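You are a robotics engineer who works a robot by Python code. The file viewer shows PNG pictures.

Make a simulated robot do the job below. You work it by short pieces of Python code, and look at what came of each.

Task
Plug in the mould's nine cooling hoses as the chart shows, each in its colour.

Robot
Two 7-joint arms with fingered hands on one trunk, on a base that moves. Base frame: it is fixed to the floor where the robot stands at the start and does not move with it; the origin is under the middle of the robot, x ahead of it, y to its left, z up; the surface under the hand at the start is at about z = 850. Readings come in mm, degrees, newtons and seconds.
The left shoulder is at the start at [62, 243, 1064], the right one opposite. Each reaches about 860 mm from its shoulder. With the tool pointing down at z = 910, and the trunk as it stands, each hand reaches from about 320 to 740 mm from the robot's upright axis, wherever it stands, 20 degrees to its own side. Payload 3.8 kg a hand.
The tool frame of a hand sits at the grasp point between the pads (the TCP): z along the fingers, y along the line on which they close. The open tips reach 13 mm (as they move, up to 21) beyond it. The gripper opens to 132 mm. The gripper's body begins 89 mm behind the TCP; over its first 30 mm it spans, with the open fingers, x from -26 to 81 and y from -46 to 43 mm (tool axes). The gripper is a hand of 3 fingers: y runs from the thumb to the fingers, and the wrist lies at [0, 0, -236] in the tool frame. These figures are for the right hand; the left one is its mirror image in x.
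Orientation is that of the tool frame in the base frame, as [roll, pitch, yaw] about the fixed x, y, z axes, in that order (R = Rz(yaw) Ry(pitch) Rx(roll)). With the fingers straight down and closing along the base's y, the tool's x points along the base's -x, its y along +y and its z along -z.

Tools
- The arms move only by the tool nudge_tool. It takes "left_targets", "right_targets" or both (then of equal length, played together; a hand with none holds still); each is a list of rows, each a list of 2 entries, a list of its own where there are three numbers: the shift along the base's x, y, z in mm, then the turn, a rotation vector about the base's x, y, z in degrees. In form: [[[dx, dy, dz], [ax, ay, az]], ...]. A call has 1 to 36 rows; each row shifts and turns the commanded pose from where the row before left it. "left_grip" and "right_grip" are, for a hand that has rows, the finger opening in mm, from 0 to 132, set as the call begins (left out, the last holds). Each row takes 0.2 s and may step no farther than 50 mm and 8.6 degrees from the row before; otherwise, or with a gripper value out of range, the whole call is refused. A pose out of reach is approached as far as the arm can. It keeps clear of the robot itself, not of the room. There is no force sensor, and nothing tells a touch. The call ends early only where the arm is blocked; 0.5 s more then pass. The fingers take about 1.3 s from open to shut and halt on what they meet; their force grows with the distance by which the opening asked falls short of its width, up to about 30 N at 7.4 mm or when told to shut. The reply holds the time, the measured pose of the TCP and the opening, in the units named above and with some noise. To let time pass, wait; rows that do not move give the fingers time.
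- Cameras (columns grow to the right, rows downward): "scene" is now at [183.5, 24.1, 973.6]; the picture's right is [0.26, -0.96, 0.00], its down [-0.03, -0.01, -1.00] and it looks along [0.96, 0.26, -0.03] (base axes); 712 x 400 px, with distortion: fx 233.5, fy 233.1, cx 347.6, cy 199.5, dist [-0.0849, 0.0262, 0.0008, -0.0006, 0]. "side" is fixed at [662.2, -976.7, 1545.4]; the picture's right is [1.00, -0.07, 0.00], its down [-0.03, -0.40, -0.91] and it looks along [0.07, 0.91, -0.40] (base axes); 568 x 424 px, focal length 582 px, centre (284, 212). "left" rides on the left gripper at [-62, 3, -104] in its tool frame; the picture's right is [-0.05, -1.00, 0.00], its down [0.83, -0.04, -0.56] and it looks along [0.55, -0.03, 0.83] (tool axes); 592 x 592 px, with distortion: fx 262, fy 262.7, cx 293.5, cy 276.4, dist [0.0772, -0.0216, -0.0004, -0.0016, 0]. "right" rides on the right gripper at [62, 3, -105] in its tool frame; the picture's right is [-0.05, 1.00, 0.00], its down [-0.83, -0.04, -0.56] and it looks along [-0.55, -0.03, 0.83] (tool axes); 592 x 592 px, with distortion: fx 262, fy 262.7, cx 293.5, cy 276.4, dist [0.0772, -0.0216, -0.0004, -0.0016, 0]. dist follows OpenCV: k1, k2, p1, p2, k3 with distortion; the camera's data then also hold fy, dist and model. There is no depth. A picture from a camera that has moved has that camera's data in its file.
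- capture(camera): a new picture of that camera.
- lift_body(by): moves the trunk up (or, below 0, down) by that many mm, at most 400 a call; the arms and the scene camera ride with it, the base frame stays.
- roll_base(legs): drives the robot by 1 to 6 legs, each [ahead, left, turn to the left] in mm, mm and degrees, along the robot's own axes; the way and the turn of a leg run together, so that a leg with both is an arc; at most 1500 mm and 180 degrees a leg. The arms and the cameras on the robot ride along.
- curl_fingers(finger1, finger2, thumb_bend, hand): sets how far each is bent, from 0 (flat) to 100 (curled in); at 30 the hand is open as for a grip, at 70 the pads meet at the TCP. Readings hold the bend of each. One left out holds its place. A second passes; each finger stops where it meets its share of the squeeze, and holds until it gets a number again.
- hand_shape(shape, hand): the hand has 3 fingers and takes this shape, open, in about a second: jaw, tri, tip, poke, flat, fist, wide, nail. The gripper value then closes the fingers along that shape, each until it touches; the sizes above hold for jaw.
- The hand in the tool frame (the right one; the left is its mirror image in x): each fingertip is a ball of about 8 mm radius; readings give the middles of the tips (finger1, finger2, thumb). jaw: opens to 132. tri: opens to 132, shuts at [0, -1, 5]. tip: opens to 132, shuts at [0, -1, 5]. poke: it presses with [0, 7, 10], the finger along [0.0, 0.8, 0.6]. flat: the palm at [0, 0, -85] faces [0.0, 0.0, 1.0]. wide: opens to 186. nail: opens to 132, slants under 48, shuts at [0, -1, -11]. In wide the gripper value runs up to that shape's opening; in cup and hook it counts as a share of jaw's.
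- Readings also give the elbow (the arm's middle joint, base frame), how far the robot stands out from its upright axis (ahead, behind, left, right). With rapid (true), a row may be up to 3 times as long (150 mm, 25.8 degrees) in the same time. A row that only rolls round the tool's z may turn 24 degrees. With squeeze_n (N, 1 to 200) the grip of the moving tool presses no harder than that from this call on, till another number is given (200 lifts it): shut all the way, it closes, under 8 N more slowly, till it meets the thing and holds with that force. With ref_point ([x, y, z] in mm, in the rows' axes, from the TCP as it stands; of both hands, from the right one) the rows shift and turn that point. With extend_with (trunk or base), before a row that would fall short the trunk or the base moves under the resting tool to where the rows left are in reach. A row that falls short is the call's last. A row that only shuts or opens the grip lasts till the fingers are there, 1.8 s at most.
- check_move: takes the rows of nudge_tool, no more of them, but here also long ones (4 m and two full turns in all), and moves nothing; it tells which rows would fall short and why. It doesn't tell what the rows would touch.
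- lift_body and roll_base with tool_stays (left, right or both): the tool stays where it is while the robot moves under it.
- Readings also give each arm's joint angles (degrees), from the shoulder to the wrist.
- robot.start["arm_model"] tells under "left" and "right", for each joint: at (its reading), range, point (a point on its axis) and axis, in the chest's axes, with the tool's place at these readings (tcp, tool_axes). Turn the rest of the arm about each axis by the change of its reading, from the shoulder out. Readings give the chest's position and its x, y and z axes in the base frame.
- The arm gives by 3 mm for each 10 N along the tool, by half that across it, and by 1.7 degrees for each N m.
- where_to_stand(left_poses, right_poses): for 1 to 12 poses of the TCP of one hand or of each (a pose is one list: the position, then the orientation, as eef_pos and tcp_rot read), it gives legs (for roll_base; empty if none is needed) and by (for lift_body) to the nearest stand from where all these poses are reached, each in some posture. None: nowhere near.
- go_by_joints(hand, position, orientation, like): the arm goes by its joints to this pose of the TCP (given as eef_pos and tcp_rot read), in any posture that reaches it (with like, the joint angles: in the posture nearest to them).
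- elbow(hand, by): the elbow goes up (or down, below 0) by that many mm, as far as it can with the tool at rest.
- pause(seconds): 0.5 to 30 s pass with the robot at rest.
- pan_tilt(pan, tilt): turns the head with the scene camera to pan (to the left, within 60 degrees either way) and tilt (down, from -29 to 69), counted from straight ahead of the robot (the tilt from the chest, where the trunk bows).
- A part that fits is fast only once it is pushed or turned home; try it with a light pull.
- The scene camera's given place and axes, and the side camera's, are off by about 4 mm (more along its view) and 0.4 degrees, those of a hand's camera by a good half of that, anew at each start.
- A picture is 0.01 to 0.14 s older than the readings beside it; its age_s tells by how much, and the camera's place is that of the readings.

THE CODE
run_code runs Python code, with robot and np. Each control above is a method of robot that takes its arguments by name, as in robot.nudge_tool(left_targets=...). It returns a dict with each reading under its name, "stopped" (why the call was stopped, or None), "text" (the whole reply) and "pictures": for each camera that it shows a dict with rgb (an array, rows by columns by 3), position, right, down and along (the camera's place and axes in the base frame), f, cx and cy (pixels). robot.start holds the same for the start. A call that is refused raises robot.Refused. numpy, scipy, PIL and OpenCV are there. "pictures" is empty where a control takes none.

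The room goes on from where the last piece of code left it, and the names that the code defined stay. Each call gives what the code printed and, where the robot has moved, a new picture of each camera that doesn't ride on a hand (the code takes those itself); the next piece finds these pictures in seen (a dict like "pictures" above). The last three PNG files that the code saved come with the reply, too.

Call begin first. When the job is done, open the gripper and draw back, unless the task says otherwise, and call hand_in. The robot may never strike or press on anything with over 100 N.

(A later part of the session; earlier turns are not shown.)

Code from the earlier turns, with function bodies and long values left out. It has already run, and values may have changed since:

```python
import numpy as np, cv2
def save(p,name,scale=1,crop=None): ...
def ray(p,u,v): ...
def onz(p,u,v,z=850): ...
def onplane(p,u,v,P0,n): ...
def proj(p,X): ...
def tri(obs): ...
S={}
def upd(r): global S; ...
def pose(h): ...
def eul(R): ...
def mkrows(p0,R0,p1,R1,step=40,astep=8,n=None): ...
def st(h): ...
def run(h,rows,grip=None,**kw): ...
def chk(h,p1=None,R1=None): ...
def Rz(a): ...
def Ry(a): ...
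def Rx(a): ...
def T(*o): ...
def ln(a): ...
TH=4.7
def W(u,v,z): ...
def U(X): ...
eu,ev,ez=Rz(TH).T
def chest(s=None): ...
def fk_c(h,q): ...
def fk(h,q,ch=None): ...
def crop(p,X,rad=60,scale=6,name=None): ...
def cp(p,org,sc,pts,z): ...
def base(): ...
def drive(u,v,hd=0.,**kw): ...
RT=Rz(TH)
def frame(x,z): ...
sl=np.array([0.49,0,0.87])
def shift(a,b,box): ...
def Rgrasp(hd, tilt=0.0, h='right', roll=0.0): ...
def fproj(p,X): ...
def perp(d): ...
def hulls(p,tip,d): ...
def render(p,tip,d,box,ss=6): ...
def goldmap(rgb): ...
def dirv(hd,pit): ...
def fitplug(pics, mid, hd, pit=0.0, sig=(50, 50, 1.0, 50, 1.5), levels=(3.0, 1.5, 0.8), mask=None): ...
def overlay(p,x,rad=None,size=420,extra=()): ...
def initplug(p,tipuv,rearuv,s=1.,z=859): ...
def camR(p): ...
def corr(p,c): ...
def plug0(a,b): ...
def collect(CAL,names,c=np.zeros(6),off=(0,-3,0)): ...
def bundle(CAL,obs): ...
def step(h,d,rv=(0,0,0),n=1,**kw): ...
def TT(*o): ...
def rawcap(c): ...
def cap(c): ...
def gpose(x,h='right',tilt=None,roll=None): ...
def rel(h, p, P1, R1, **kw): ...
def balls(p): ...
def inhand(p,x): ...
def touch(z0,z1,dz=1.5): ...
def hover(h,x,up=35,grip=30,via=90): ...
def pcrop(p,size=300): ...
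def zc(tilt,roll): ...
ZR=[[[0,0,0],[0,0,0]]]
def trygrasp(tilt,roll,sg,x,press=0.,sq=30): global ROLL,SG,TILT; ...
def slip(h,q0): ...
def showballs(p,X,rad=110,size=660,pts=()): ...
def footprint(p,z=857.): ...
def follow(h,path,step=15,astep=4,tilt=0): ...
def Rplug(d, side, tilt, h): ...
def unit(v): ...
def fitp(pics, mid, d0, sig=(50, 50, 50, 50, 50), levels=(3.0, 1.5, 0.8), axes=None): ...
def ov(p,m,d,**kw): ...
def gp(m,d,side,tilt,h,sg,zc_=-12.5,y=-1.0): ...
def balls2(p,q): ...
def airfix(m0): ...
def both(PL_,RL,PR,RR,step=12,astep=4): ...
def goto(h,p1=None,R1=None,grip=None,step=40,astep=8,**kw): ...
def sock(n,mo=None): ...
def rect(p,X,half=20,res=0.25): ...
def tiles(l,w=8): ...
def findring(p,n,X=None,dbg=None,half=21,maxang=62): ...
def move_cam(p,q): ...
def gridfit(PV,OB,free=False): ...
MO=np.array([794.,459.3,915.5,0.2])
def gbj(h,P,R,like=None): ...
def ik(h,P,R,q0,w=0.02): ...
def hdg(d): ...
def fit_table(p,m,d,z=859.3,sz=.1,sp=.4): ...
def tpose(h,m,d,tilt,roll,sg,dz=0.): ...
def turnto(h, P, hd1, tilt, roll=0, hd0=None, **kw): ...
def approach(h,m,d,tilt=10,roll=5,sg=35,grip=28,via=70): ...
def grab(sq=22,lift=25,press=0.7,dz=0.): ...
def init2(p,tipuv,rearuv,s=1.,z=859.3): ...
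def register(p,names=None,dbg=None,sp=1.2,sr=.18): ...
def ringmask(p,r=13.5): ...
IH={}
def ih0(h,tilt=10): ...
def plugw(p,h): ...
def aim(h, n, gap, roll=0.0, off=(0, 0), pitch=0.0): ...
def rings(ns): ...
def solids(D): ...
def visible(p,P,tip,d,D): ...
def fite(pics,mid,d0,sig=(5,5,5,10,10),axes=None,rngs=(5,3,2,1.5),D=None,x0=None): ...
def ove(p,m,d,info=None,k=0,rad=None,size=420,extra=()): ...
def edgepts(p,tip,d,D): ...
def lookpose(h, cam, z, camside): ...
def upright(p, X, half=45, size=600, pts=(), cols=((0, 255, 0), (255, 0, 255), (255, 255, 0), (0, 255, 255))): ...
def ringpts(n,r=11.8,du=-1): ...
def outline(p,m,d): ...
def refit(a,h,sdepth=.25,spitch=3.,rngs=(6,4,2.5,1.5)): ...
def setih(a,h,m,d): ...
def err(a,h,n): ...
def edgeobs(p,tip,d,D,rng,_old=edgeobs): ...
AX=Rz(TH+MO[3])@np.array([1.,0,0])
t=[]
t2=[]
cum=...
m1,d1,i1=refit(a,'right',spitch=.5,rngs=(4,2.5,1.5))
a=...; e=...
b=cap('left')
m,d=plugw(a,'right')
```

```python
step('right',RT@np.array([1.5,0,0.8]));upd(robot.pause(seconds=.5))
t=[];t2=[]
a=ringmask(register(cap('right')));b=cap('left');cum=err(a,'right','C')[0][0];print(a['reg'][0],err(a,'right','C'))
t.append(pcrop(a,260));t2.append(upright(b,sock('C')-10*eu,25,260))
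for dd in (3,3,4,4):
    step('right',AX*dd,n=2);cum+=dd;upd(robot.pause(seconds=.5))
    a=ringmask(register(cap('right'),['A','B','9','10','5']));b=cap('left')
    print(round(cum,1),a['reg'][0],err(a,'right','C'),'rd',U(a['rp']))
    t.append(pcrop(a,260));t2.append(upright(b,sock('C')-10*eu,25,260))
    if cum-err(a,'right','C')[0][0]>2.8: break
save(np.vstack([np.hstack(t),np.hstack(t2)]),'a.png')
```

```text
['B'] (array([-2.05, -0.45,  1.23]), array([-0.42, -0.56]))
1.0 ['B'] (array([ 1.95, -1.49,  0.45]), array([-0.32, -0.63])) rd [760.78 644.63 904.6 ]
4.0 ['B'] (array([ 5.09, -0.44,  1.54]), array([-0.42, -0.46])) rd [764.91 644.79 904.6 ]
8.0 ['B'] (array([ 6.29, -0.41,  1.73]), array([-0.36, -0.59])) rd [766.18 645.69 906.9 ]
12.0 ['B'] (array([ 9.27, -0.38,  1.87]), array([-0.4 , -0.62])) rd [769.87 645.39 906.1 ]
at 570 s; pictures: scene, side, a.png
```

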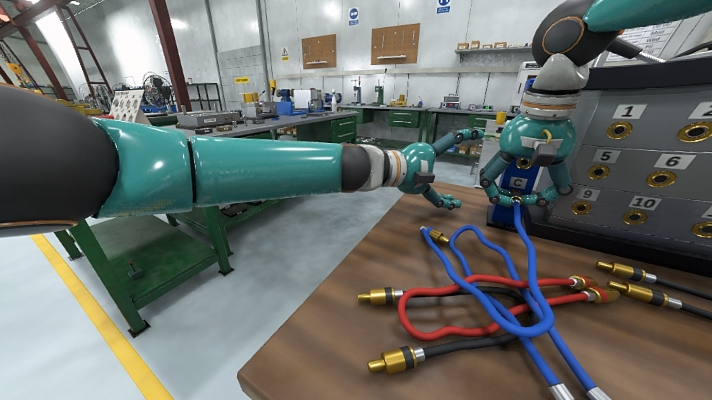

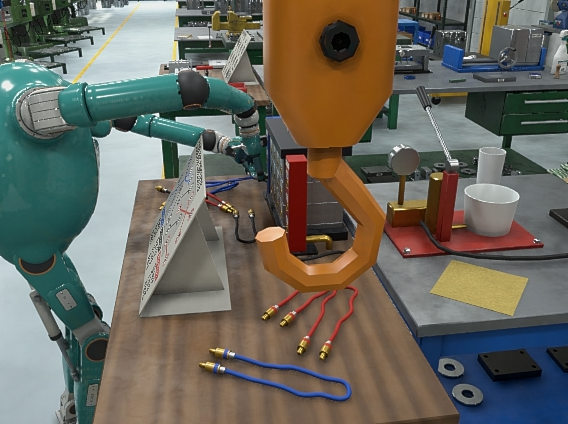

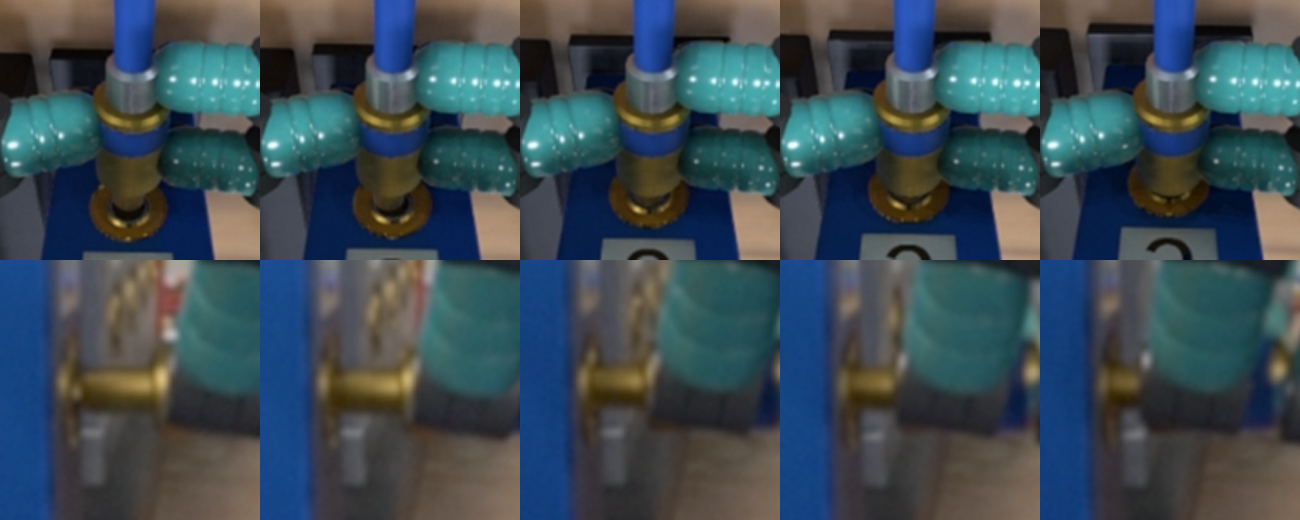

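```python
t=[];t2=[]
for dd in (3,3,2,2):
    step('right',AX*dd,n=2);cum+=dd;upd(robot.pause(seconds=.5))
    a=ringmask(register(cap('right'),['A','B','9','10','5']));b=cap('left');m1,d1,i1=refit(a,'right',spitch=.5,rngs=(4,2.5,1.5))
    print(round(cum,1),a['reg'][0],err(a,'right','C'),'refit',U(m1+30*d1-sock('C')),'rd',U(a['rp']),S['right_opening'])
    t.append(pcrop(a,300));t2.append(upright(b,sock('C')-10*eu,25,300))
    if cum-err(a,'right','C')[0][0]>5.5: break
save(np.vstack([np.hstack(t),np.hstack(t2)]),'a.png')
```

```text
15.0 ['B', '9'] (array([10.97, -0.01,  1.59]), array([-0.41, -0.59])) refit [10.72  0.93  1.21] rd [770.62 645.93 906.4 ] 9.5
18.0 ['B', '9'] (array([12.34, -0.15,  0.99]), array([-0.39, -0.69])) refit [12.03  0.94  0.69] rd [772.72 645.86 906.4 ] 9.5
at 572 s; pictures: scene, side, a.png
```

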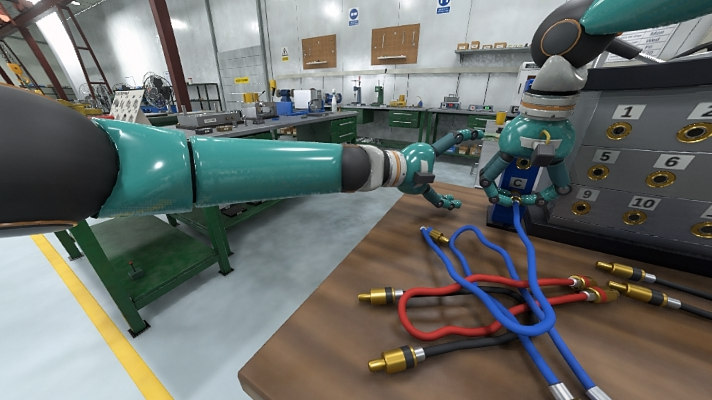

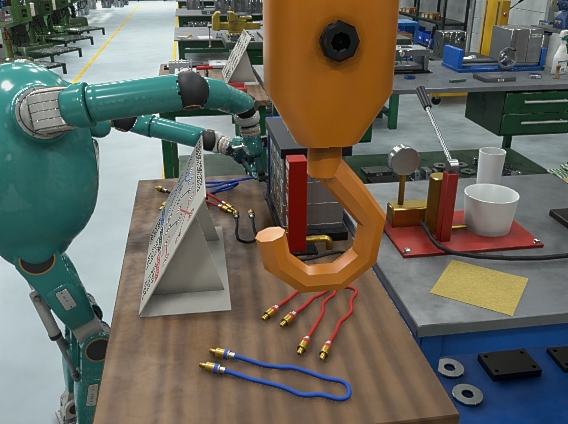

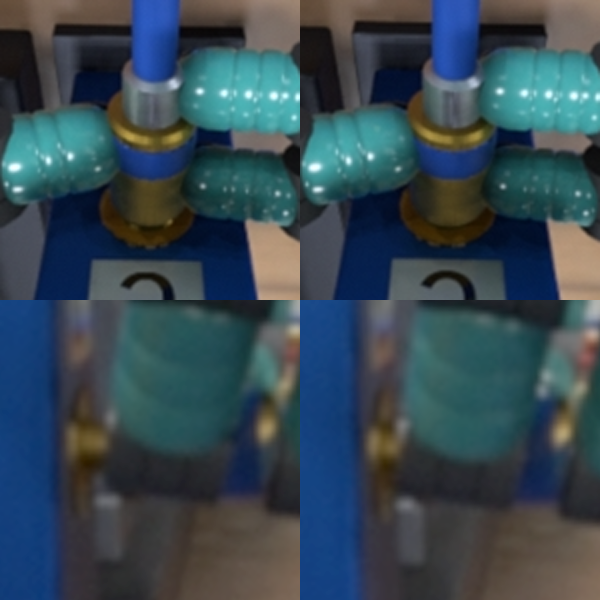

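```python
t=[];t2=[];last=12.3
for dd in (2,2,2,1.5):
    step('right',AX*dd+ez*.15,n=2);cum+=dd;upd(robot.pause(seconds=.5))
    a=ringmask(register(cap('right'),['A','B','9','10','5']));b=cap('left');m1,d1,i1=refit(a,'right',spitch=.5,rngs=(4,2.5,1.5))
    print(round(cum,1),a['reg'][0],err(a,'right','C'),'refit',U(m1+30*d1-sock('C')),'rd',U(a['rp']),S['right_opening'])
    t.append(pcrop(a,300));t2.append(upright(b,sock('C')-10*eu,25,300))
    if cum-err(a,'right','C')[0][0]>8.5: break
save(np.vstack([np.hstack(t),np.hstack(t2)]),'a.png')
```

```text
20.0 ['B', '9'] (array([12.87, -0.02,  1.09]), array([-0.36, -0.79])) refit [12.5   0.8   0.68] rd [772.11 645.81 905.8 ] 9.5
22.0 ['B', '9'] (array([16.41, -0.13,  0.99]), array([-0.3 , -0.64])) refit [16.15  0.83  1.3 ] rd [776.37 645.15 905.2 ] 9.5
24.0 ['B', '9'] (array([16.51, -0.03,  0.81]), array([-0.32, -0.67])) refit [16.21  0.89  1.17] rd [776.58 645.24 905.  ] 9.5
25.5 ['B', '9'] (array([16.66, -0.05,  0.8 ]), array([-0.27, -0.72])) refit [16.26  1.26  1.12] rd [776.67 645.13 905.  ] 9.5
at 576 s; pictures: scene, side, a.png
```

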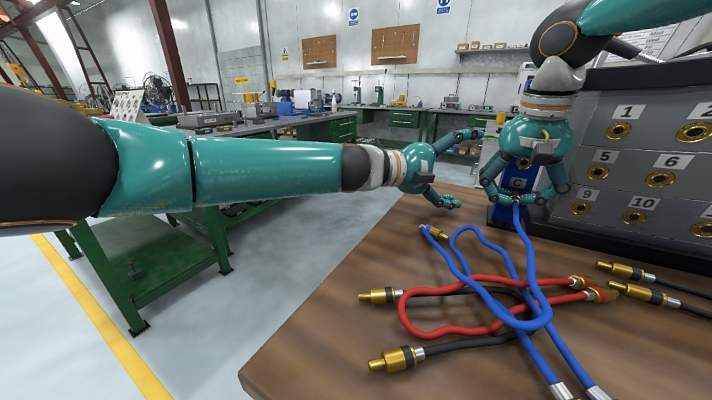

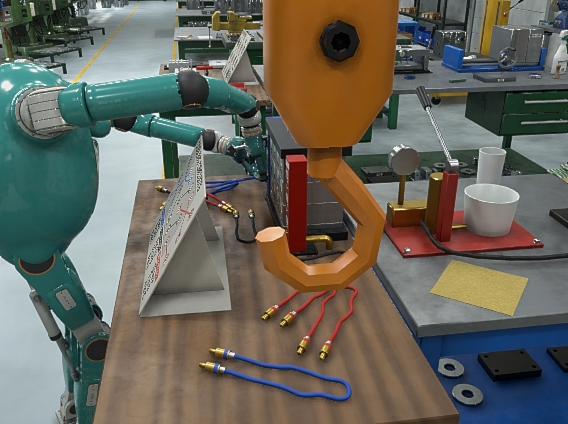

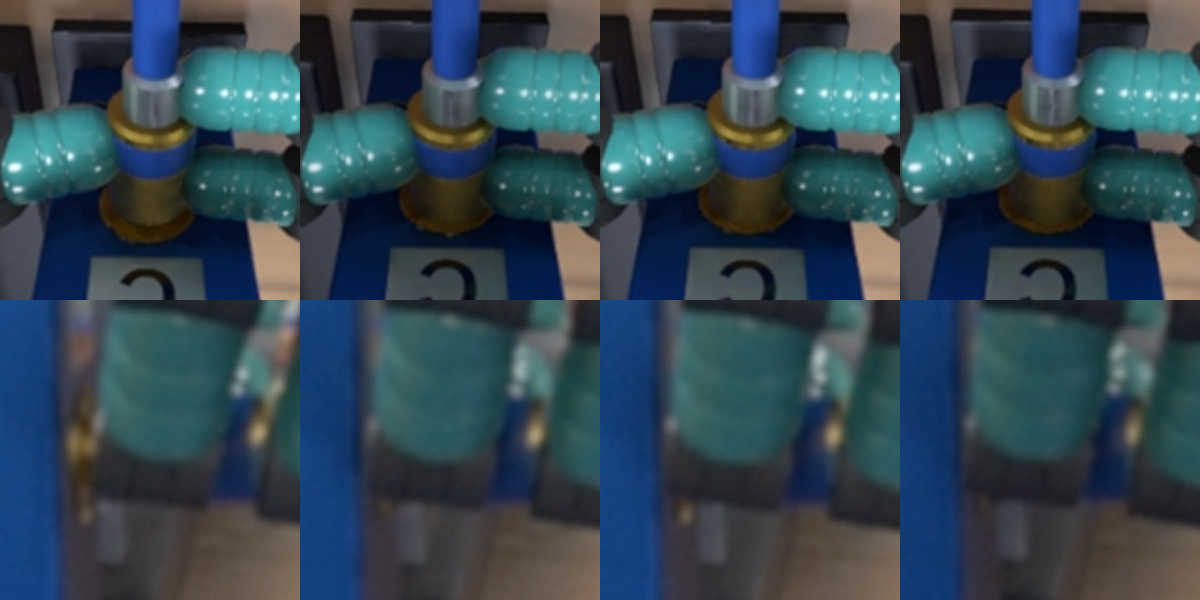

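```python
for dd in (-8.8,-3.5):
    step('right',AX*dd,n=3);cum+=dd;upd(robot.pause(seconds=.5))
    a=ringmask(register(cap('right'),['A','B','9','10','5']));m1,d1,i1=refit(a,'right',spitch=.5,rngs=(4,2.5,1.5))
    print(round(cum,1),a['reg'][0],err(a,'right','C'),'refit',U(m1+30*d1-sock('C')),'rd',U(a['rp']))
step('right',AX*3);run('right',ZR,grip=28);upd(robot.pause(seconds=.6))
step('right',-AX*8+ez*30,n=4);step('right',-AX*25+ez*20,n=3);upd(robot.pause(seconds=.5))
a=register(cap('right'));b=cap('left');print(a['reg'])
mC=sock('C')+(16.2-30)*AX
m1,d1,i1=fite([a],mC,AX,sig=(3,.2,.2,3,3),axes=RT);print(U(m1+30*d1-sock('C')),np.degrees(U(d1)[1:]),i1['tags'])
save(np.hstack([ove(a,m1,d1,size=500),upright(b,sock('C')-20*eu,40,500)]),'a.png')
```

```text
16.7 ['B', '9'] (array([16.13, -0.27,  1.12]), array([-0.31, -0.62])) refit [15.88  0.75  1.44] rd [776.16 644.97 905.3 ]
13.2 ['B', '9'] (array([15.77, -0.75,  1.64]), array([-0.36, -0.48])) refit [15.55 -0.11  1.77] rd [774.83 643.48 906.6 ]
(['B', '10'], array([-0.21, -0.17, -1.61,  0.03,  0.06, -0.01]), 0.008983033293191056)
[15.81  1.3  -1.01] [ 1.91 -2.06] {'t': 2, 'n': 2, 'sh': 7, 'b': 10, 'r0': 13, 'r1': 12}
at 585 s; pictures: scene, side, a.png
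```

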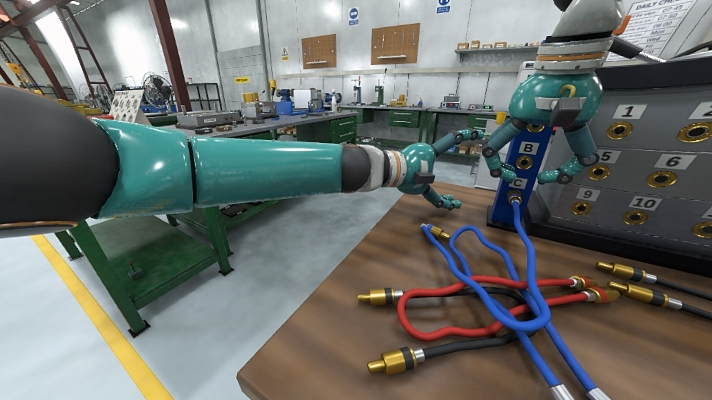

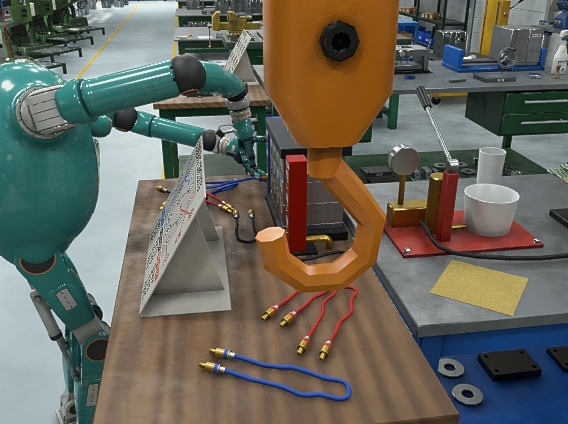

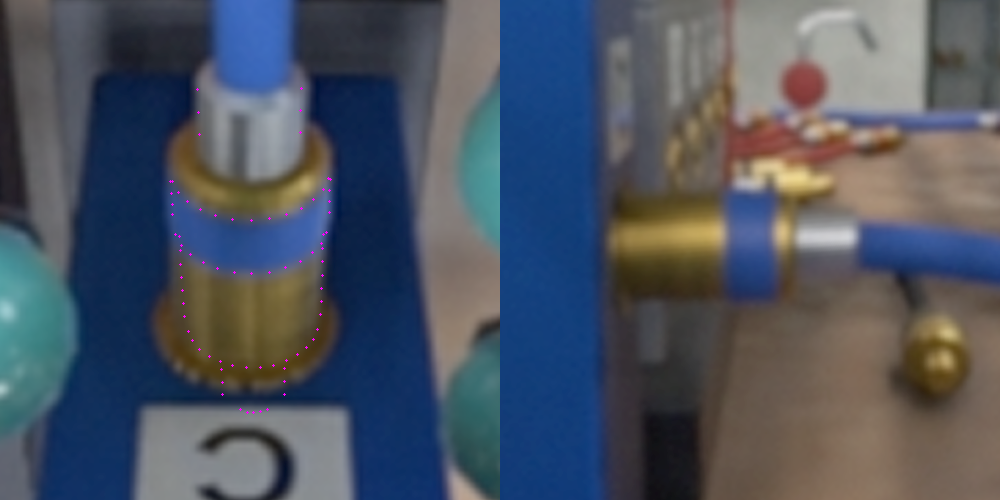

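```python
DONE={'C':'blue'}
def solids(D): return [(D['s_tip']+1.5,D['s_sh'],D['r_n']),(D['s_sh'],D['s_r0'],D['r_b']),(D['s_r0'],D['s_r1'],D['r_r']),(D['s_r1'],D['s_e'],D['r_e']),(D['s_e'],D['s_f'],D['r_f']),(D['s_f'],D['s_f']+25,4.5)]
def RB(a,l,z):
    x,y,h=S['robot x, y, heading'];return np.array([x,y,0])+Rz(h)@np.array([a,l,z],float)
def park(h,z=1240,out=400,ahead=400):
    p,R=pose(h);s=1 if h=='left' else -1
    if p[2]<z-60: goto(h,np.array([p[0],p[1],z-40]),None,step=30)
    goto(h,RB(ahead,s*out,z),Rgrasp(base()[1],30,h))
goto('left',W(720,860,1050),None,step=25)
goto('right',W(690,600,1100),Rgrasp(0,25),step=30)
park('left');park('right',out=280);st('left');st('right')
drive(140,300,25);drive(170,-40,25)
upd(robot.pan_tilt(pan=-40,tilt=25))
```

```text
left t 597.9 [ 286.6 1169.1 1239.8] [179.6 -30.1  25.8] open 120.2 J [129.8 109.2 -89.7 114.7 103.6 -87.1 -56.2] elb [ -90.  1144.9 1315.5]
right t 597.9 [ 578.8  555.7 1240.6] [-179.8   30.3 -154.7] open 28.5 J [134.1  94.6 -89.9 121.9 104.3 -85.1 -35.2] elb [ 409.1  225.3 1363. ]
base (array([143.45, 297.45]), 24.8) [421.0, 280.0, 613.0, 580.0]
base (array([171.56, -36.78]), 25.0) [421.0, 280.0, 612.0, 581.0]
at 607 s; pictures: scene, side
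```

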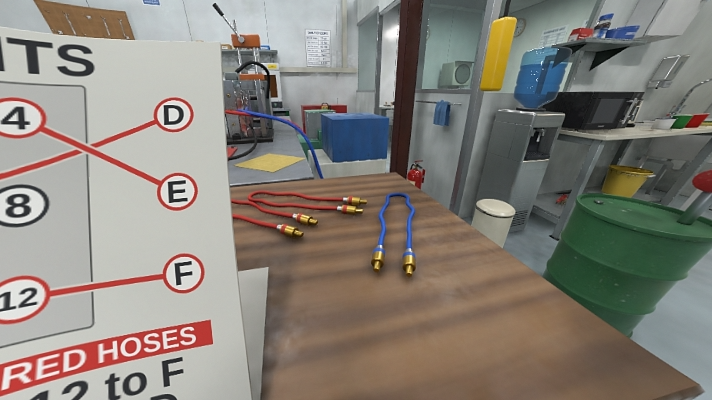

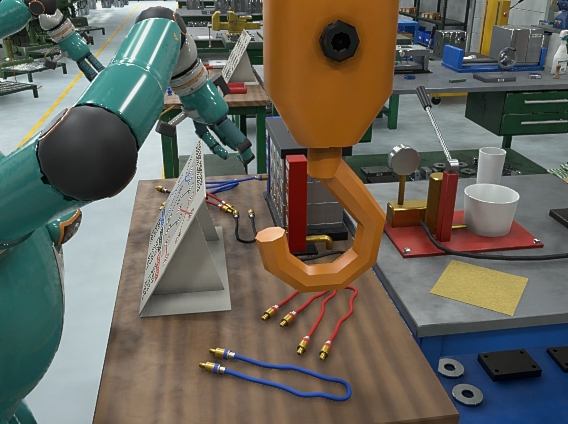

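```python
ap=U(onz(seen['scene'],397,194,854.3));print(ap)
print(chk('right',W(ap[0]-10,ap[1],900),Rgrasp(-113,0))['text'][:300])
turnto('right',W(750,-200,1000),-113,0,hd0=25,grip=24);goto('right',W(ap[0]-10,ap[1]+4,885),Rgrasp(-113,0),step=25);st('right')
p=cap('right')
def hosepts(p,col,X,rad=45,z=854.3,res=.5):
    t=np.arange(-rad,rad+.1,res);A,B=np.meshgrid(t,t);Pts=np.array([X[0],X[1],z])-B[...,None]*eu-A[...,None]*ev
    uv=fproj(p,Pts.reshape(-1,3)).reshape(*A.shape,2).astype(np.float32);return cv2.remap(p['rgb'],uv[...,0],uv[...,1],cv2.INTER_CUBIC)
def topview(p,c,rad=60,z=854.3,size=600,grid=10,pts=()):
    # table-aligned plan view: up = +u, left = +v
    res=2*rad/size;t=(np.arange(size)-size/2)*res;A,B=np.meshgrid(t,t);Pts=W(c[0],c[1],z)-B[...,None]*eu-A[...,None]*ev
    uv=fproj(p,Pts.reshape(-1,3)).reshape(size,size,2).astype(np.float32)
    w=Pts-p['position'];bad=(w@p['along'])<0.45*np.linalg.norm(w,axis=2);uv[bad]=-10
    im=cv2.remap(p['rgb'],uv[...,0],uv[...,1],cv2.INTER_CUBIC)
    px=lambda u,v:(int(round(size/2-(v-c[1])/res)),int(round(size/2-(u-c[0])/res)))
    us=np.arange(np.ceil((c[0]-rad)/grid)*grid,c[0]+rad,grid);vs=np.arange(np.ceil((c[1]-rad)/grid)*grid,c[1]+rad,grid)
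    for u in us:
        cv2.putText(im,str(int(u)),(1,px(u,0)[1]+4),0,.38,(255,255,0),1)
        for v in vs: cv2.circle(im,px(u,v),1,(255,255,255),-1)
    for v in vs: cv2.putText(im,str(int(v)),(px(0,v)[0]-14,11),0,.38,(255,255,0),1)
    for Y in pts:
        for q in U(np.atleast_2d(Y)): cv2.circle(im,px(q[0],q[1]),1,(0,255,0),-1)
    return im
save(topview(p,ap-[15,0,0],pts=footprint(p)),'a.png')
```

```text
[ 823.48 -264.51  854.3 ]
every row is in reach
right fingertips at the last pose, as now bent (base frame): [[857.0, -192.0, 912.0], [849.0, -214.0, 912.0], [810.0, -189.0, 914.0]]
!! SHORT right 7.4 0.9 [120.9, 85.0, -101.2, 99.9, 115.0, -89.7, 14.3]
right t 613.5 [ 833.9 -190.6  886. ] [179.9  -0.5  72.1] open 23.9 J [  93.5   74.7 -114.    73.1  115.7  -60.6   54.9] elb [ 605.7 -329.9 1257.3]
at 613 s; pictures: scene, side, a.png
```

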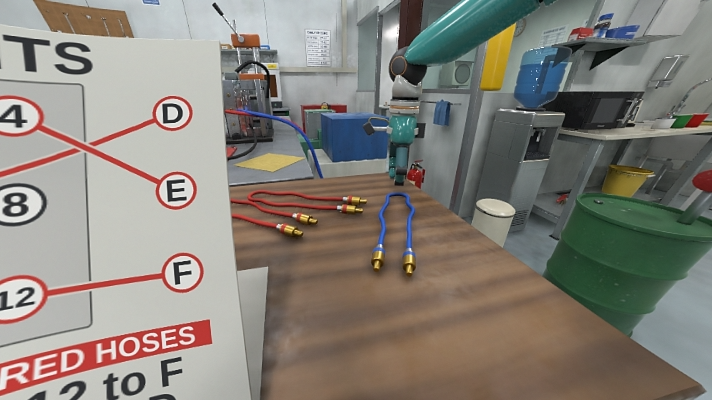

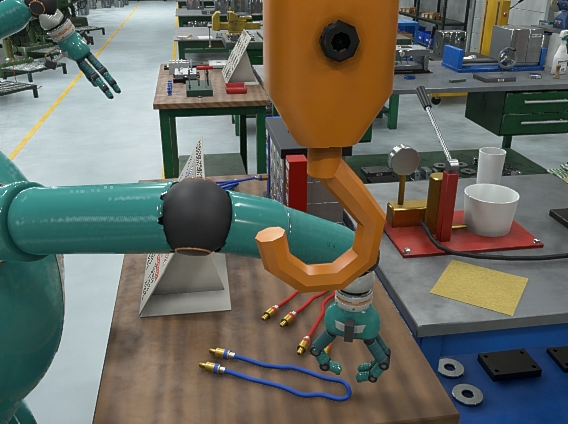

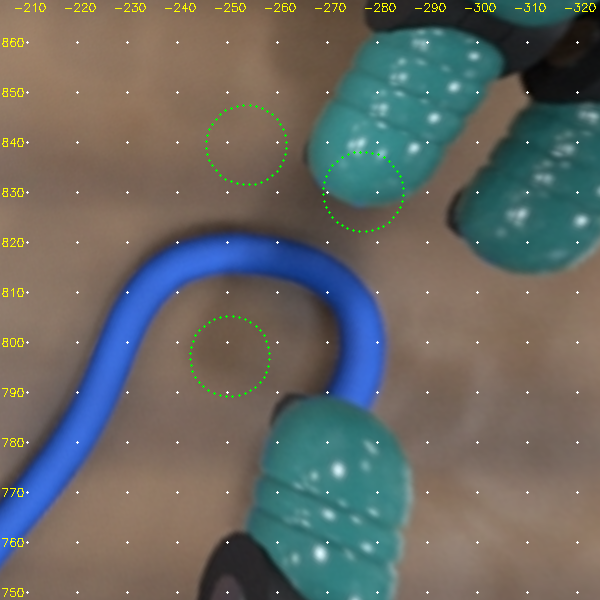

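```python
def grabbend(h,p,u,v,hd,z=846.5):
    rel(h,p,W(u,v,860),Rgrasp(hd,0,h),step=12);goto(h,np.array([*pose(h)[0][:2],z]),None,step=6)
    t=[pcrop(cap(h))];run(h,ZR,grip=0,squeeze_n=10);upd(robot.pause(seconds=1.5));print(S[h+'_fingertips']);t.append(pcrop(cap(h)))
    step(h,[0,0,35],n=5);run(h,ZR,grip=0,squeeze_n=15);print(S[h+'_fingertips']);t.append(pcrop(cap(h)));return t
def held(h): f=S[h+'_fingertips'];return max(f[0][1],f[1][1])-f[2][1]
t=grabbend('right',p,815,-263,-113)
for w in [(790,-250,950,-113,20),(750,-235,1020,-113,38),(700,-210,1080,-108,52),(660,-185,1140,-100,62),(680,-150,1240,-90,70)]:
    if not follow('right',[w],step=14): break
    print(held('right'),end=' ')
    if held('right')<15: break
t.append(pcrop(cap('right')));save(np.hstack(t),'a.png');st('right')
```

```text
[[12.5, 5.1, -11.3], [-12.2, 6.5, -10.1], [0.0, -13.2, -11.8]]
[[11.4, 5.0, -9.8], [-12.6, 4.7, -9.5], [0.2, -12.1, -11.1]]
17.1 17.1 !! SHORT right 6.5 0.2 [125.7, 87.4, -122.3, 143.0, 51.8, -89.8, 124.1]
17.1 (660, -185, 1140) right hand would fall short: row 1 (row 1: joint 3, 4 at its end (1 is at the shoulder); short by 68.0 mm and 10.0 degrees; the last pose is in reach with the trunk moved by -150.0 mm; with extend_with the robot looks for a place from which the rows are in reach)
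right fingertips at the last pose, as now bent (base frame): [[667.0, -117.0, 1149.0], [665.0, -141.0, 1150.0], [657.0, -129.0, 1135.0]]
right t 625.1 [ 714.4 -151.  1073.6] [127.9  -0.1  76.8] open 0.0 J [ 125.7   87.4 -122.3  143.    51.8  -89.8  124.1] elb [ 546.8 -378.2 1345.2]
at 625 s; pictures: scene, side, a.png
```

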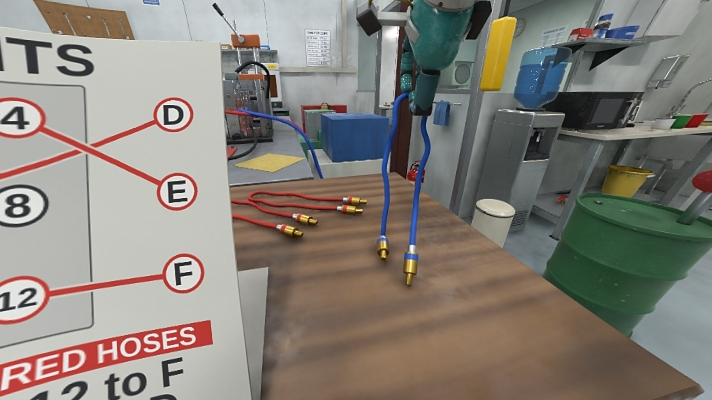

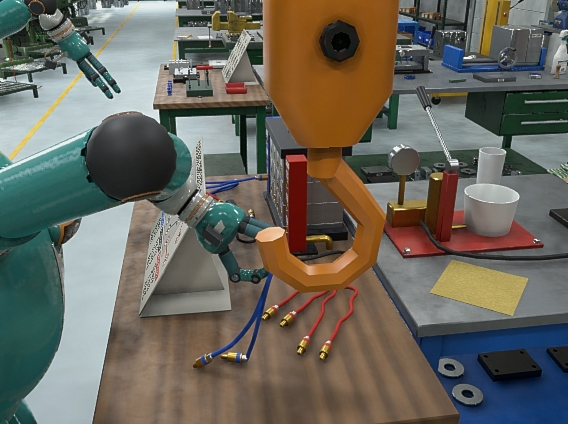

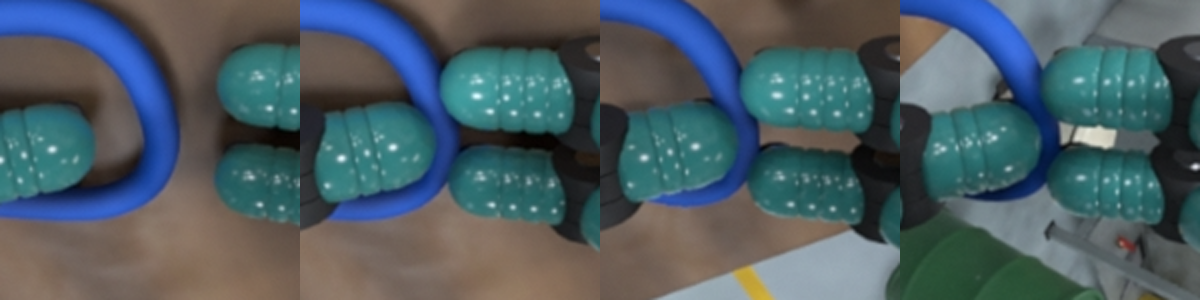

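```python
drive(145,0,0,tool_stays='right');st('right');print(held('right'))
for w in [(670,-185,1140,-100,62),(685,-150,1250,-90,70)]:
    if not follow('right',[w],step=14): break
    print(held('right'),end=' ')
upd(robot.pause(seconds=1.5));upd(robot.pan_tilt(pan=-25,tilt=5));st('right');st('left')
```

```text
base (array([142.93,   1.79]), 1.0) [577.0, 280.0, 613.0, 470.0]
right t 630.7 [ 712.5 -149.8 1074.4] [127.7   0.2  77. ] open 0.0 J [ 120.3   61.1 -113.2  118.9   52.2  -71.2  112.7] elb [ 434.  -357.1 1355.3]
17.1
!! SHORT right 10.4 0.6 [127.0, 66.6, -111.2, 130.6, 45.0, -75.7, 113.0]
17.1 17.1 right t 637.0 [ 694.7  -92.4 1251.4] [110.   -0.2  94.9] open 0.0 J [ 135.    70.2 -107.4  126.5   47.1  -66.7  101.4] elb [ 376.2 -385.8 1405.9]
left t 637.0 [ 496.7  450.1 1238.3] [179.7 -30.    6.2] open 120.2 J [130.  109.3 -89.6 114.8 103.6 -87.2 -56.2] elb [ 131.5  554.3 1314.7]
at 637 s; pictures: scene, side
```

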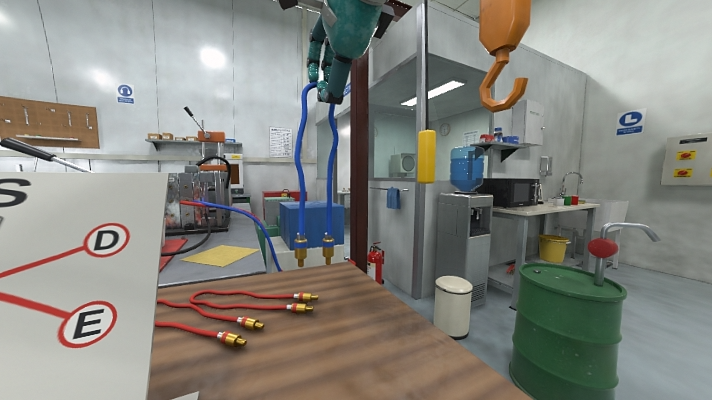

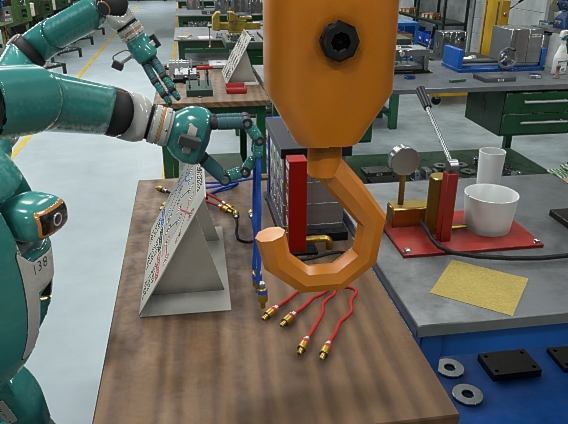

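```python
goto('right',W(685,-150,1270),None,step=10)
drive(146,330,0);print(held('right'));drive(146,650,0);print(held('right'))
follow('right',[(660,640,1270,-80,68),(600,740,1230,-75,65)],step=12)
upd(robot.pause(seconds=2));upd(robot.pan_tilt(pan=12,tilt=25));s1=cap('scene');st('right')
save(topview(s1,(640,700),rad=250,z=857,size=800,grid=50),'a.png')
```

```text
base (array([144.82, 323.82]), 0.09999999999999964) [550.0, 280.0, 612.0, 495.0]
17.1
base (array([146.48, 652.79]), -0.8000000000000003) [549.0, 280.0, 614.0, 494.0]
17.1
!! SHORT right 7.6 0.6 [138.9, 53.5, -99.2, 120.0, 56.4, -66.1, 101.7]
right t 658.5 [ 539.1  788.3 1230.6] [114.9   0.2 109.7] open 0.0 J [139.9  37.5 -95.1 118.2  59.  -70.7 109.8] elb [ 357.3  437.4 1440.9]
at 659 s; pictures: scene, side, a.png
```

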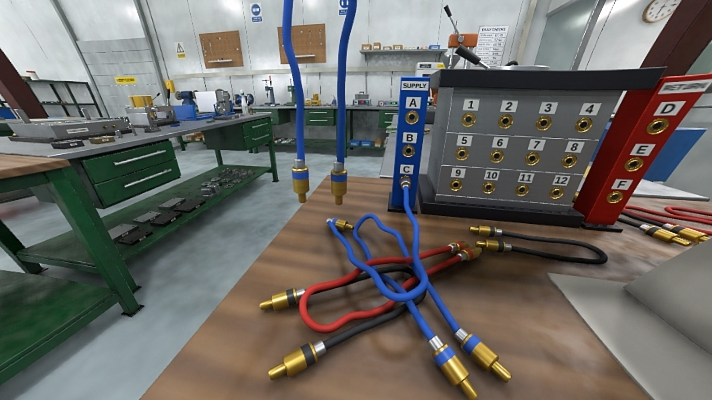

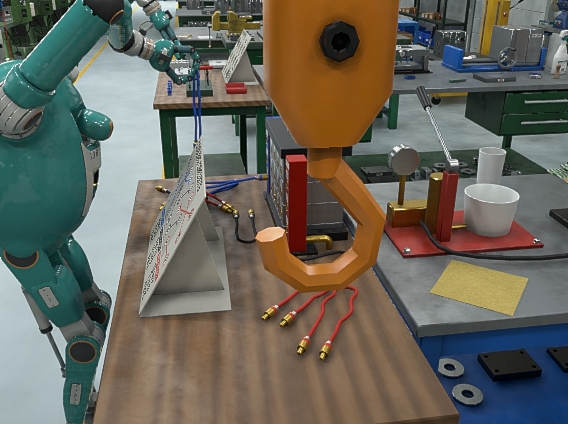

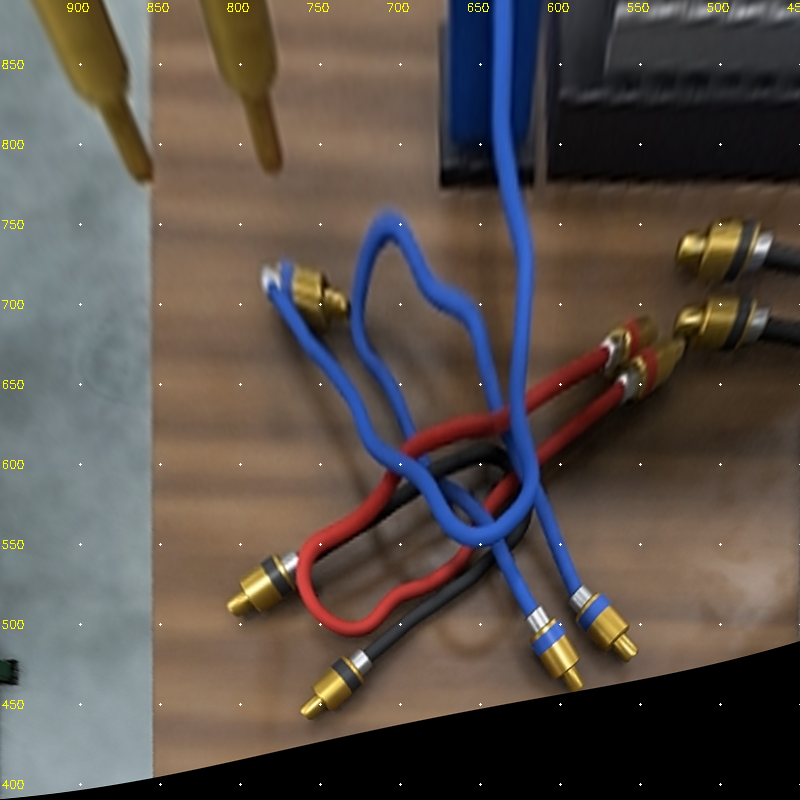

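```python
follow('right',[(660,640,1280,-80,68),(685,520,1280,-88,70)],step=12)
drive(146,280,0);print(held('right'))
for sg in (1,-1):
    R_=frame(sg*sl,[0,-1,0]);print(sg,ik('left',W(539,430,1019),R_,S['left_joint angles']),ik('left',W(489,70,1019),R_,S['left_joint angles'])[:2],chk('left',W(539,520,1040),R_)['text'][:200])
upd(robot.pan_tilt(pan=10,tilt=20));st('right')
```

```text
base (array([147.2 , 275.87]), 0.5) [546.0, 280.0, 613.0, 481.0]
17.1
1 (array([  24.78,   62.36,  -25.84,  101.4 ,  154.11,  -60.87, -152.05]), np.float64(0.03203755368554455), array([ 200.95,  807.16, 1038.92])) (array([ 74.13,  32.83, -85.33, 106.9 ,  75.6 ,  12.51, -67.55]), np.float64(0.03356169988182673)) every row is in reach
left fingertips at the last pose, as now bent (base frame): [[429.0, 553.0, 1065.0], [440.0, 554.0, 1086.0], [553.0, 564.0, 1009.0]]
-1 (array([ 28.71,  67.37, -33.95, 101.6 , 162.  , -58.55,  21.27]), np.float64(0.029196211843666206), array([ 208.17,  817.48, 1065.99])) (array([ 62.64,  30.48, -72.39, 106.72, 162.  ,  -4.1 ,  18.47]), np.float64(0.0207409040681659)) every row is in reach
left fingertips at the last pose, as now bent (base frame): [[558.0, 564.0, 1020.0], [547.0, 563.0, 999.0], [433.0, 554.0, 1077.0]]
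right t 672.8 [ 672.2  202.6 1278.6] [110.1  -0.1  97.2] open 0.0 J [ 137.8   68.4 -104.   123.9   52.6  -65.7   97.2] elb [ 358.1 -103.5 1417.1]
at 673 s; pictures: scene, side
```

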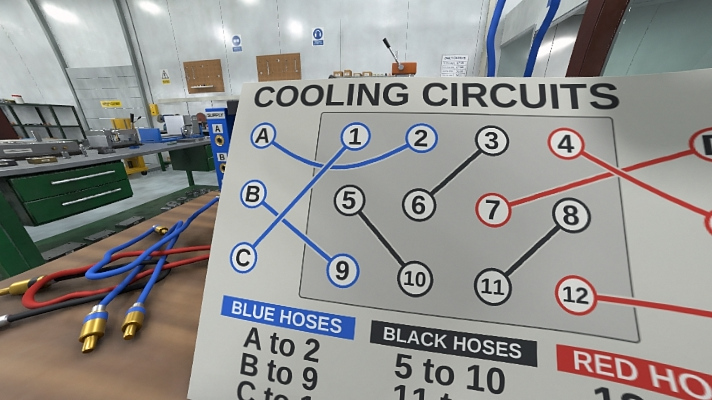

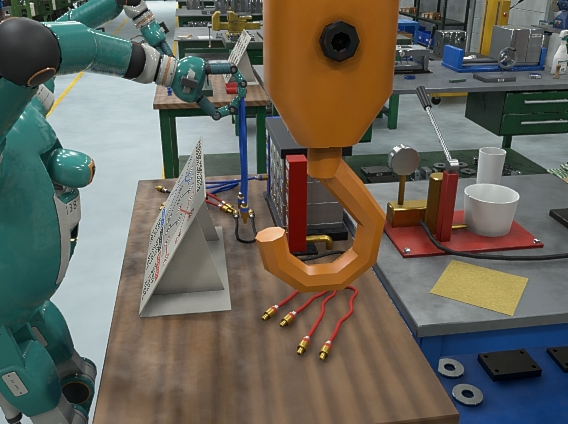

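```python
upd(robot.hand_shape(shape='jaw',hand='left'))
RcL=frame(sl,[0,-1,0])
goto('left',W(520,600,1100),RcL,grip=55);goto('left',W(537,480,1019),RcL,step=25);st('left')
p=cap('left')
def chartbase():
    s=cap('side');return s
CH0=dict(FR=(443.5,32),BR=(635.5,33),FL=(444.5,452),BL=(635,453))
save(np.hstack([showballs(p,p['tp'],rad=200,size=600,pts=balls(p)+[np.array([W(444+150.3*t,448,851+267*t) for t in np.linspace(0.1,1,30)])]),cv2.resize(cap('side')['rgb'][120:340,100:320],(600,600),interpolation=cv2.INTER_CUBIC)]),'a.png')
```

```text
!! SHORT left 18.7 13.9 [160.2, 133.9, -147.8, 105.4, 165.0, -74.5, -148.9]
!! SHORT left 158.7 14.1 [159.2, 134.7, -144.9, 106.2, 164.6, -74.9, -147.3]
left t 684.0 [ 453.1  641.  1115.3] [108.2 -59.9  -0.3] open 55.2 J [ 159.2  134.7 -144.9  106.2  164.6  -74.9 -147.3] elb [  93.2  836.8 1151.1]
crop origin [95.26 58.2 ] scale 1.5
at 684 s; pictures: scene, side, a.png
```

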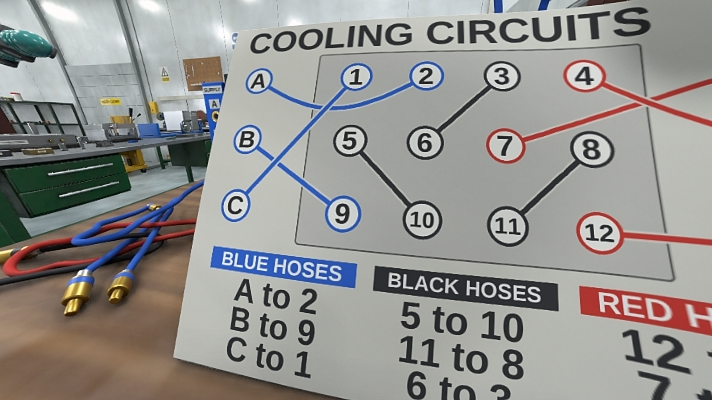

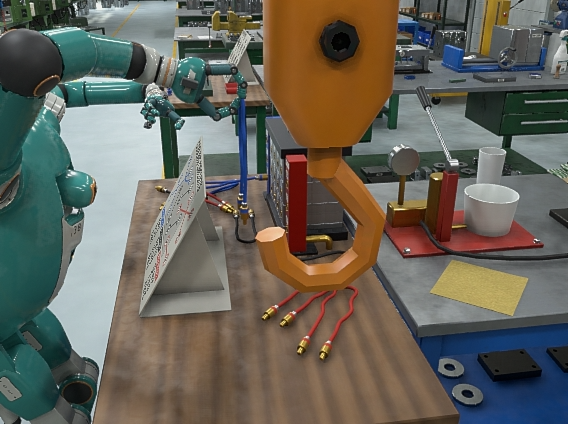

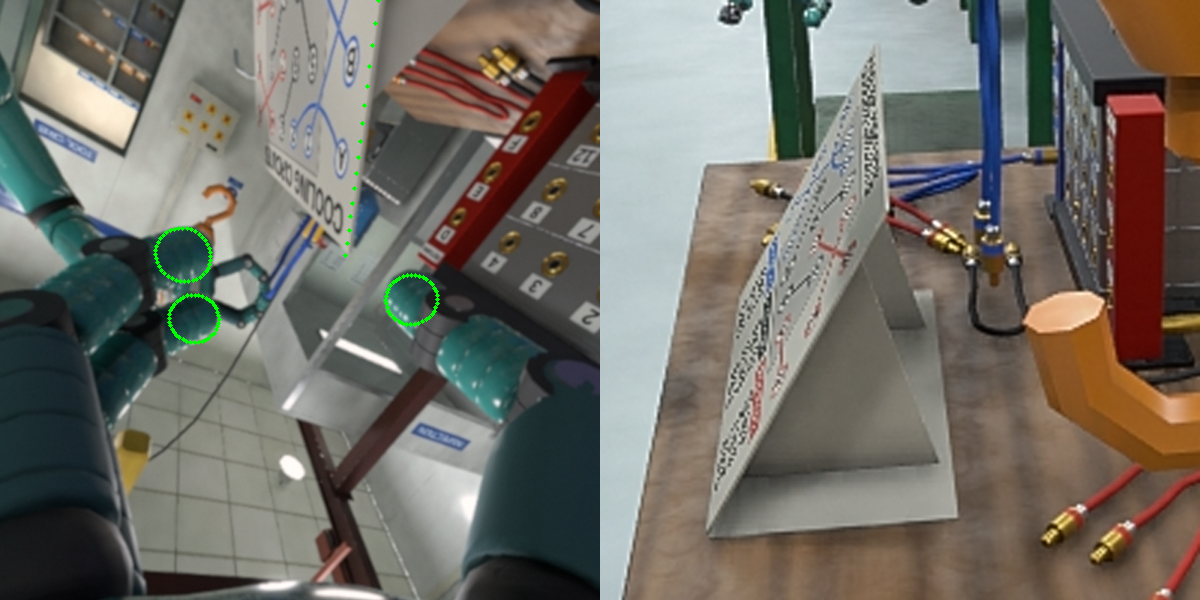

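```python
print(S['trunk travel left (down, up)'],S['chest position'],held('right'));st('right')
P_=W(500,720,1200)
q,e,el=ik('left',P_,RcL,[25,62,-26,101,130,-61,-140]);print(q,e,U(el))
gbj('left',P_,RcL,q)
print(S['trunk travel left (down, up)'],S['chest position'],held('right'));st('right')
print(chk('left',W(537,480,1019),RcL)['text'][:200])
```

```text
[-451.0, 31.0] [135.3, 287.5, 1151.9] 17.1
right t 684.0 [ 671.7  202.  1277.9] [110.2  -0.1  97.3] open 0.0 J [ 157.7   71.8 -109.4  125.7   60.2  -66.2   94.7] elb [ 358.1 -103.5 1401.4]
[  23.75   75.89   28.07   70.    162.   -110.25 -122.61] 0.009485786387761336 [ 257.69  826.94 1081.62]
left t 692.0 [ 439.   757.9 1199.6] [ 90.2 -60.7   4.6] open 54.9 J [ 70.1 110.6 -74.4  72.   19.4 111.4  16.8] elb [ 172.3  841.5 1251.1]
[-451.0, 31.0] [134.8, 287.7, 1153.3] 17.4
right t 692.0 [ 670.7  203.1 1279.9] [110.   -0.2  97.2] open 0.0 J [ 157.5   71.7 -109.5  125.7   59.9  -66.1   95. ] elb [ 359.3 -106.6 1403.7]
every row is in reach
left fingertips at the last pose, as now bent (base frame): [[459.0, 515.0, 1027.0], [472.0, 516.0, 1047.0], [529.0, 522.0, 1001.0]]
at 692 s; pictures: scene, side
```

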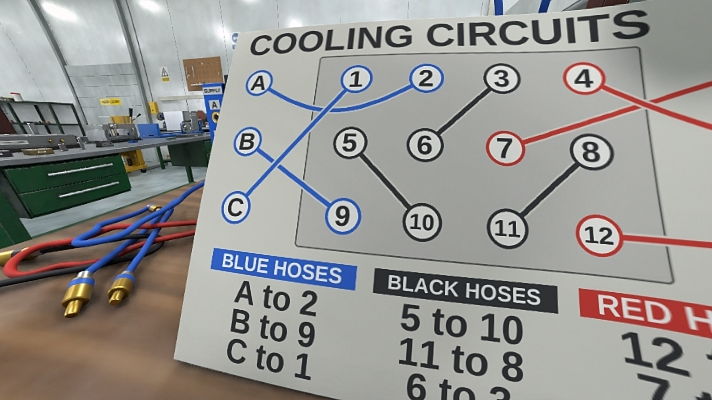

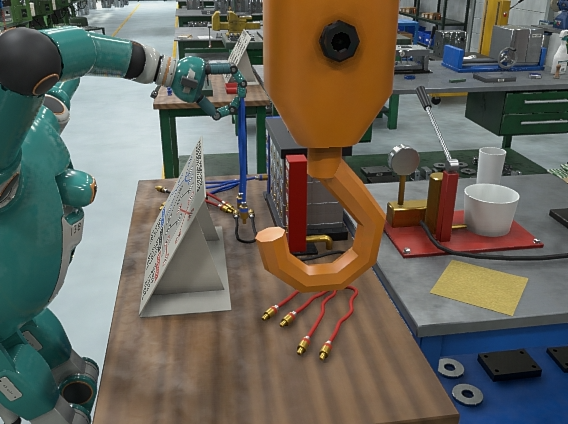

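```python
upd(robot.lift_body(by=31,tool_stays='both'))
goto('left',W(530,580,1080),RcL);goto('left',W(537,480,1019),RcL,step=25);st('left');print(S['trunk travel left (down, up)'],held('right'))
p=cap('left')
save(showballs(p,p['tp'],rad=200,size=600,pts=balls(p)+[np.array([W(444+150.3*t,448,851+267*t) for t in np.linspace(0.1,1,30)])]),'a.png')
```

```text
left t 696.2 [ 493.8  520.6 1019.7] [ 90.  -60.6   4.5] open 54.9 J [ 58.   84.1 -80.6  98.7  13.2  66.   -6.9] elb [ 234.5  832.2 1180.6]
[-480.0, 2.0] 17.1
crop origin [95.34 58.2 ] scale 1.5
at 696 s; pictures: scene, side, a.png
```

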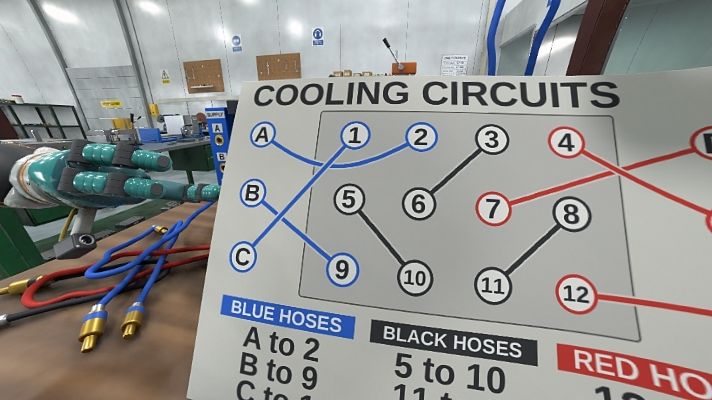

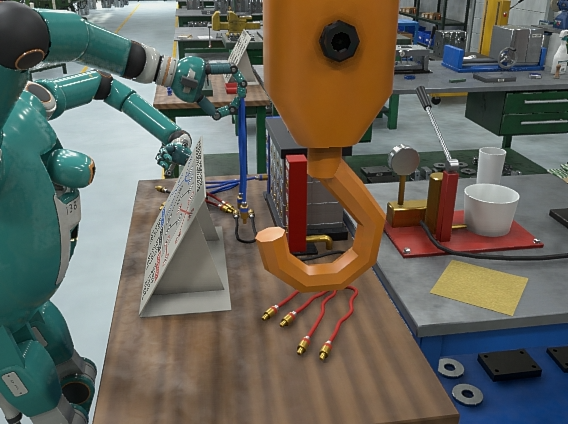

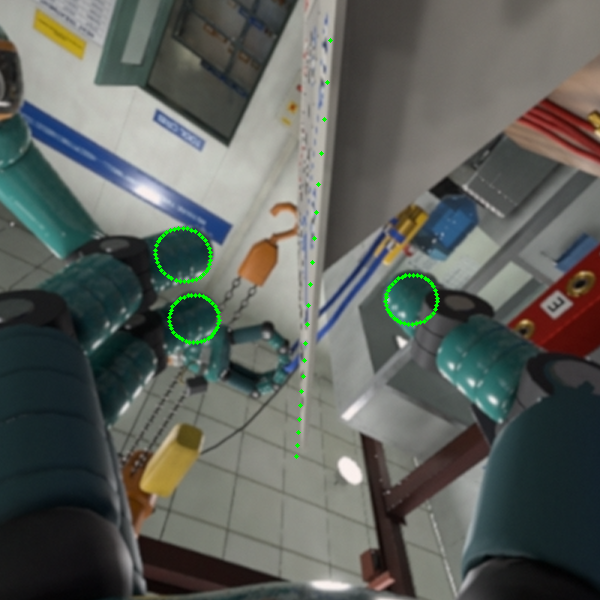

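```python
goto('left',W(541,428,1019),RcL,step=15)
run('left',ZR,grip=14);run('left',ZR,grip=0,squeeze_n=25);upd(robot.pause(seconds=1));print(S['left_opening'],S['left_fingertips'],U(pose('left')[0]))
print(chk('left',W(491,65,1019),RcL)['text'][:250])
goto('left',W(525,310,1019),RcL,step=8);st('left')
def chartview(name='a.png'):
    s=cap('side');save(topview(s,(560,50),rad=420,z=851,size=840,grid=50),name)
chartview()
```

```text
0.0 [[-13.0, 7.2, 4.8], [12.5, 7.3, 4.4], [-0.8, -7.1, 3.5]] [ 541.4   429.28 1019.7 ]
every row is in reach
left fingertips at the last pose, as now bent (base frame): [[472.0, 101.0, 1012.0], [484.0, 102.0, 1033.0], [490.0, 104.0, 1016.0]]
left t 705.2 [ 498.4  353.4 1020.1] [ 90.1 -61.    5. ] open 0.0 J [ 63.   70.  -79.3 113.5  17.1  36.  -11.2] elb [ 303.5  798.  1144. ]
at 705 s; pictures: scene, side, a.png
```

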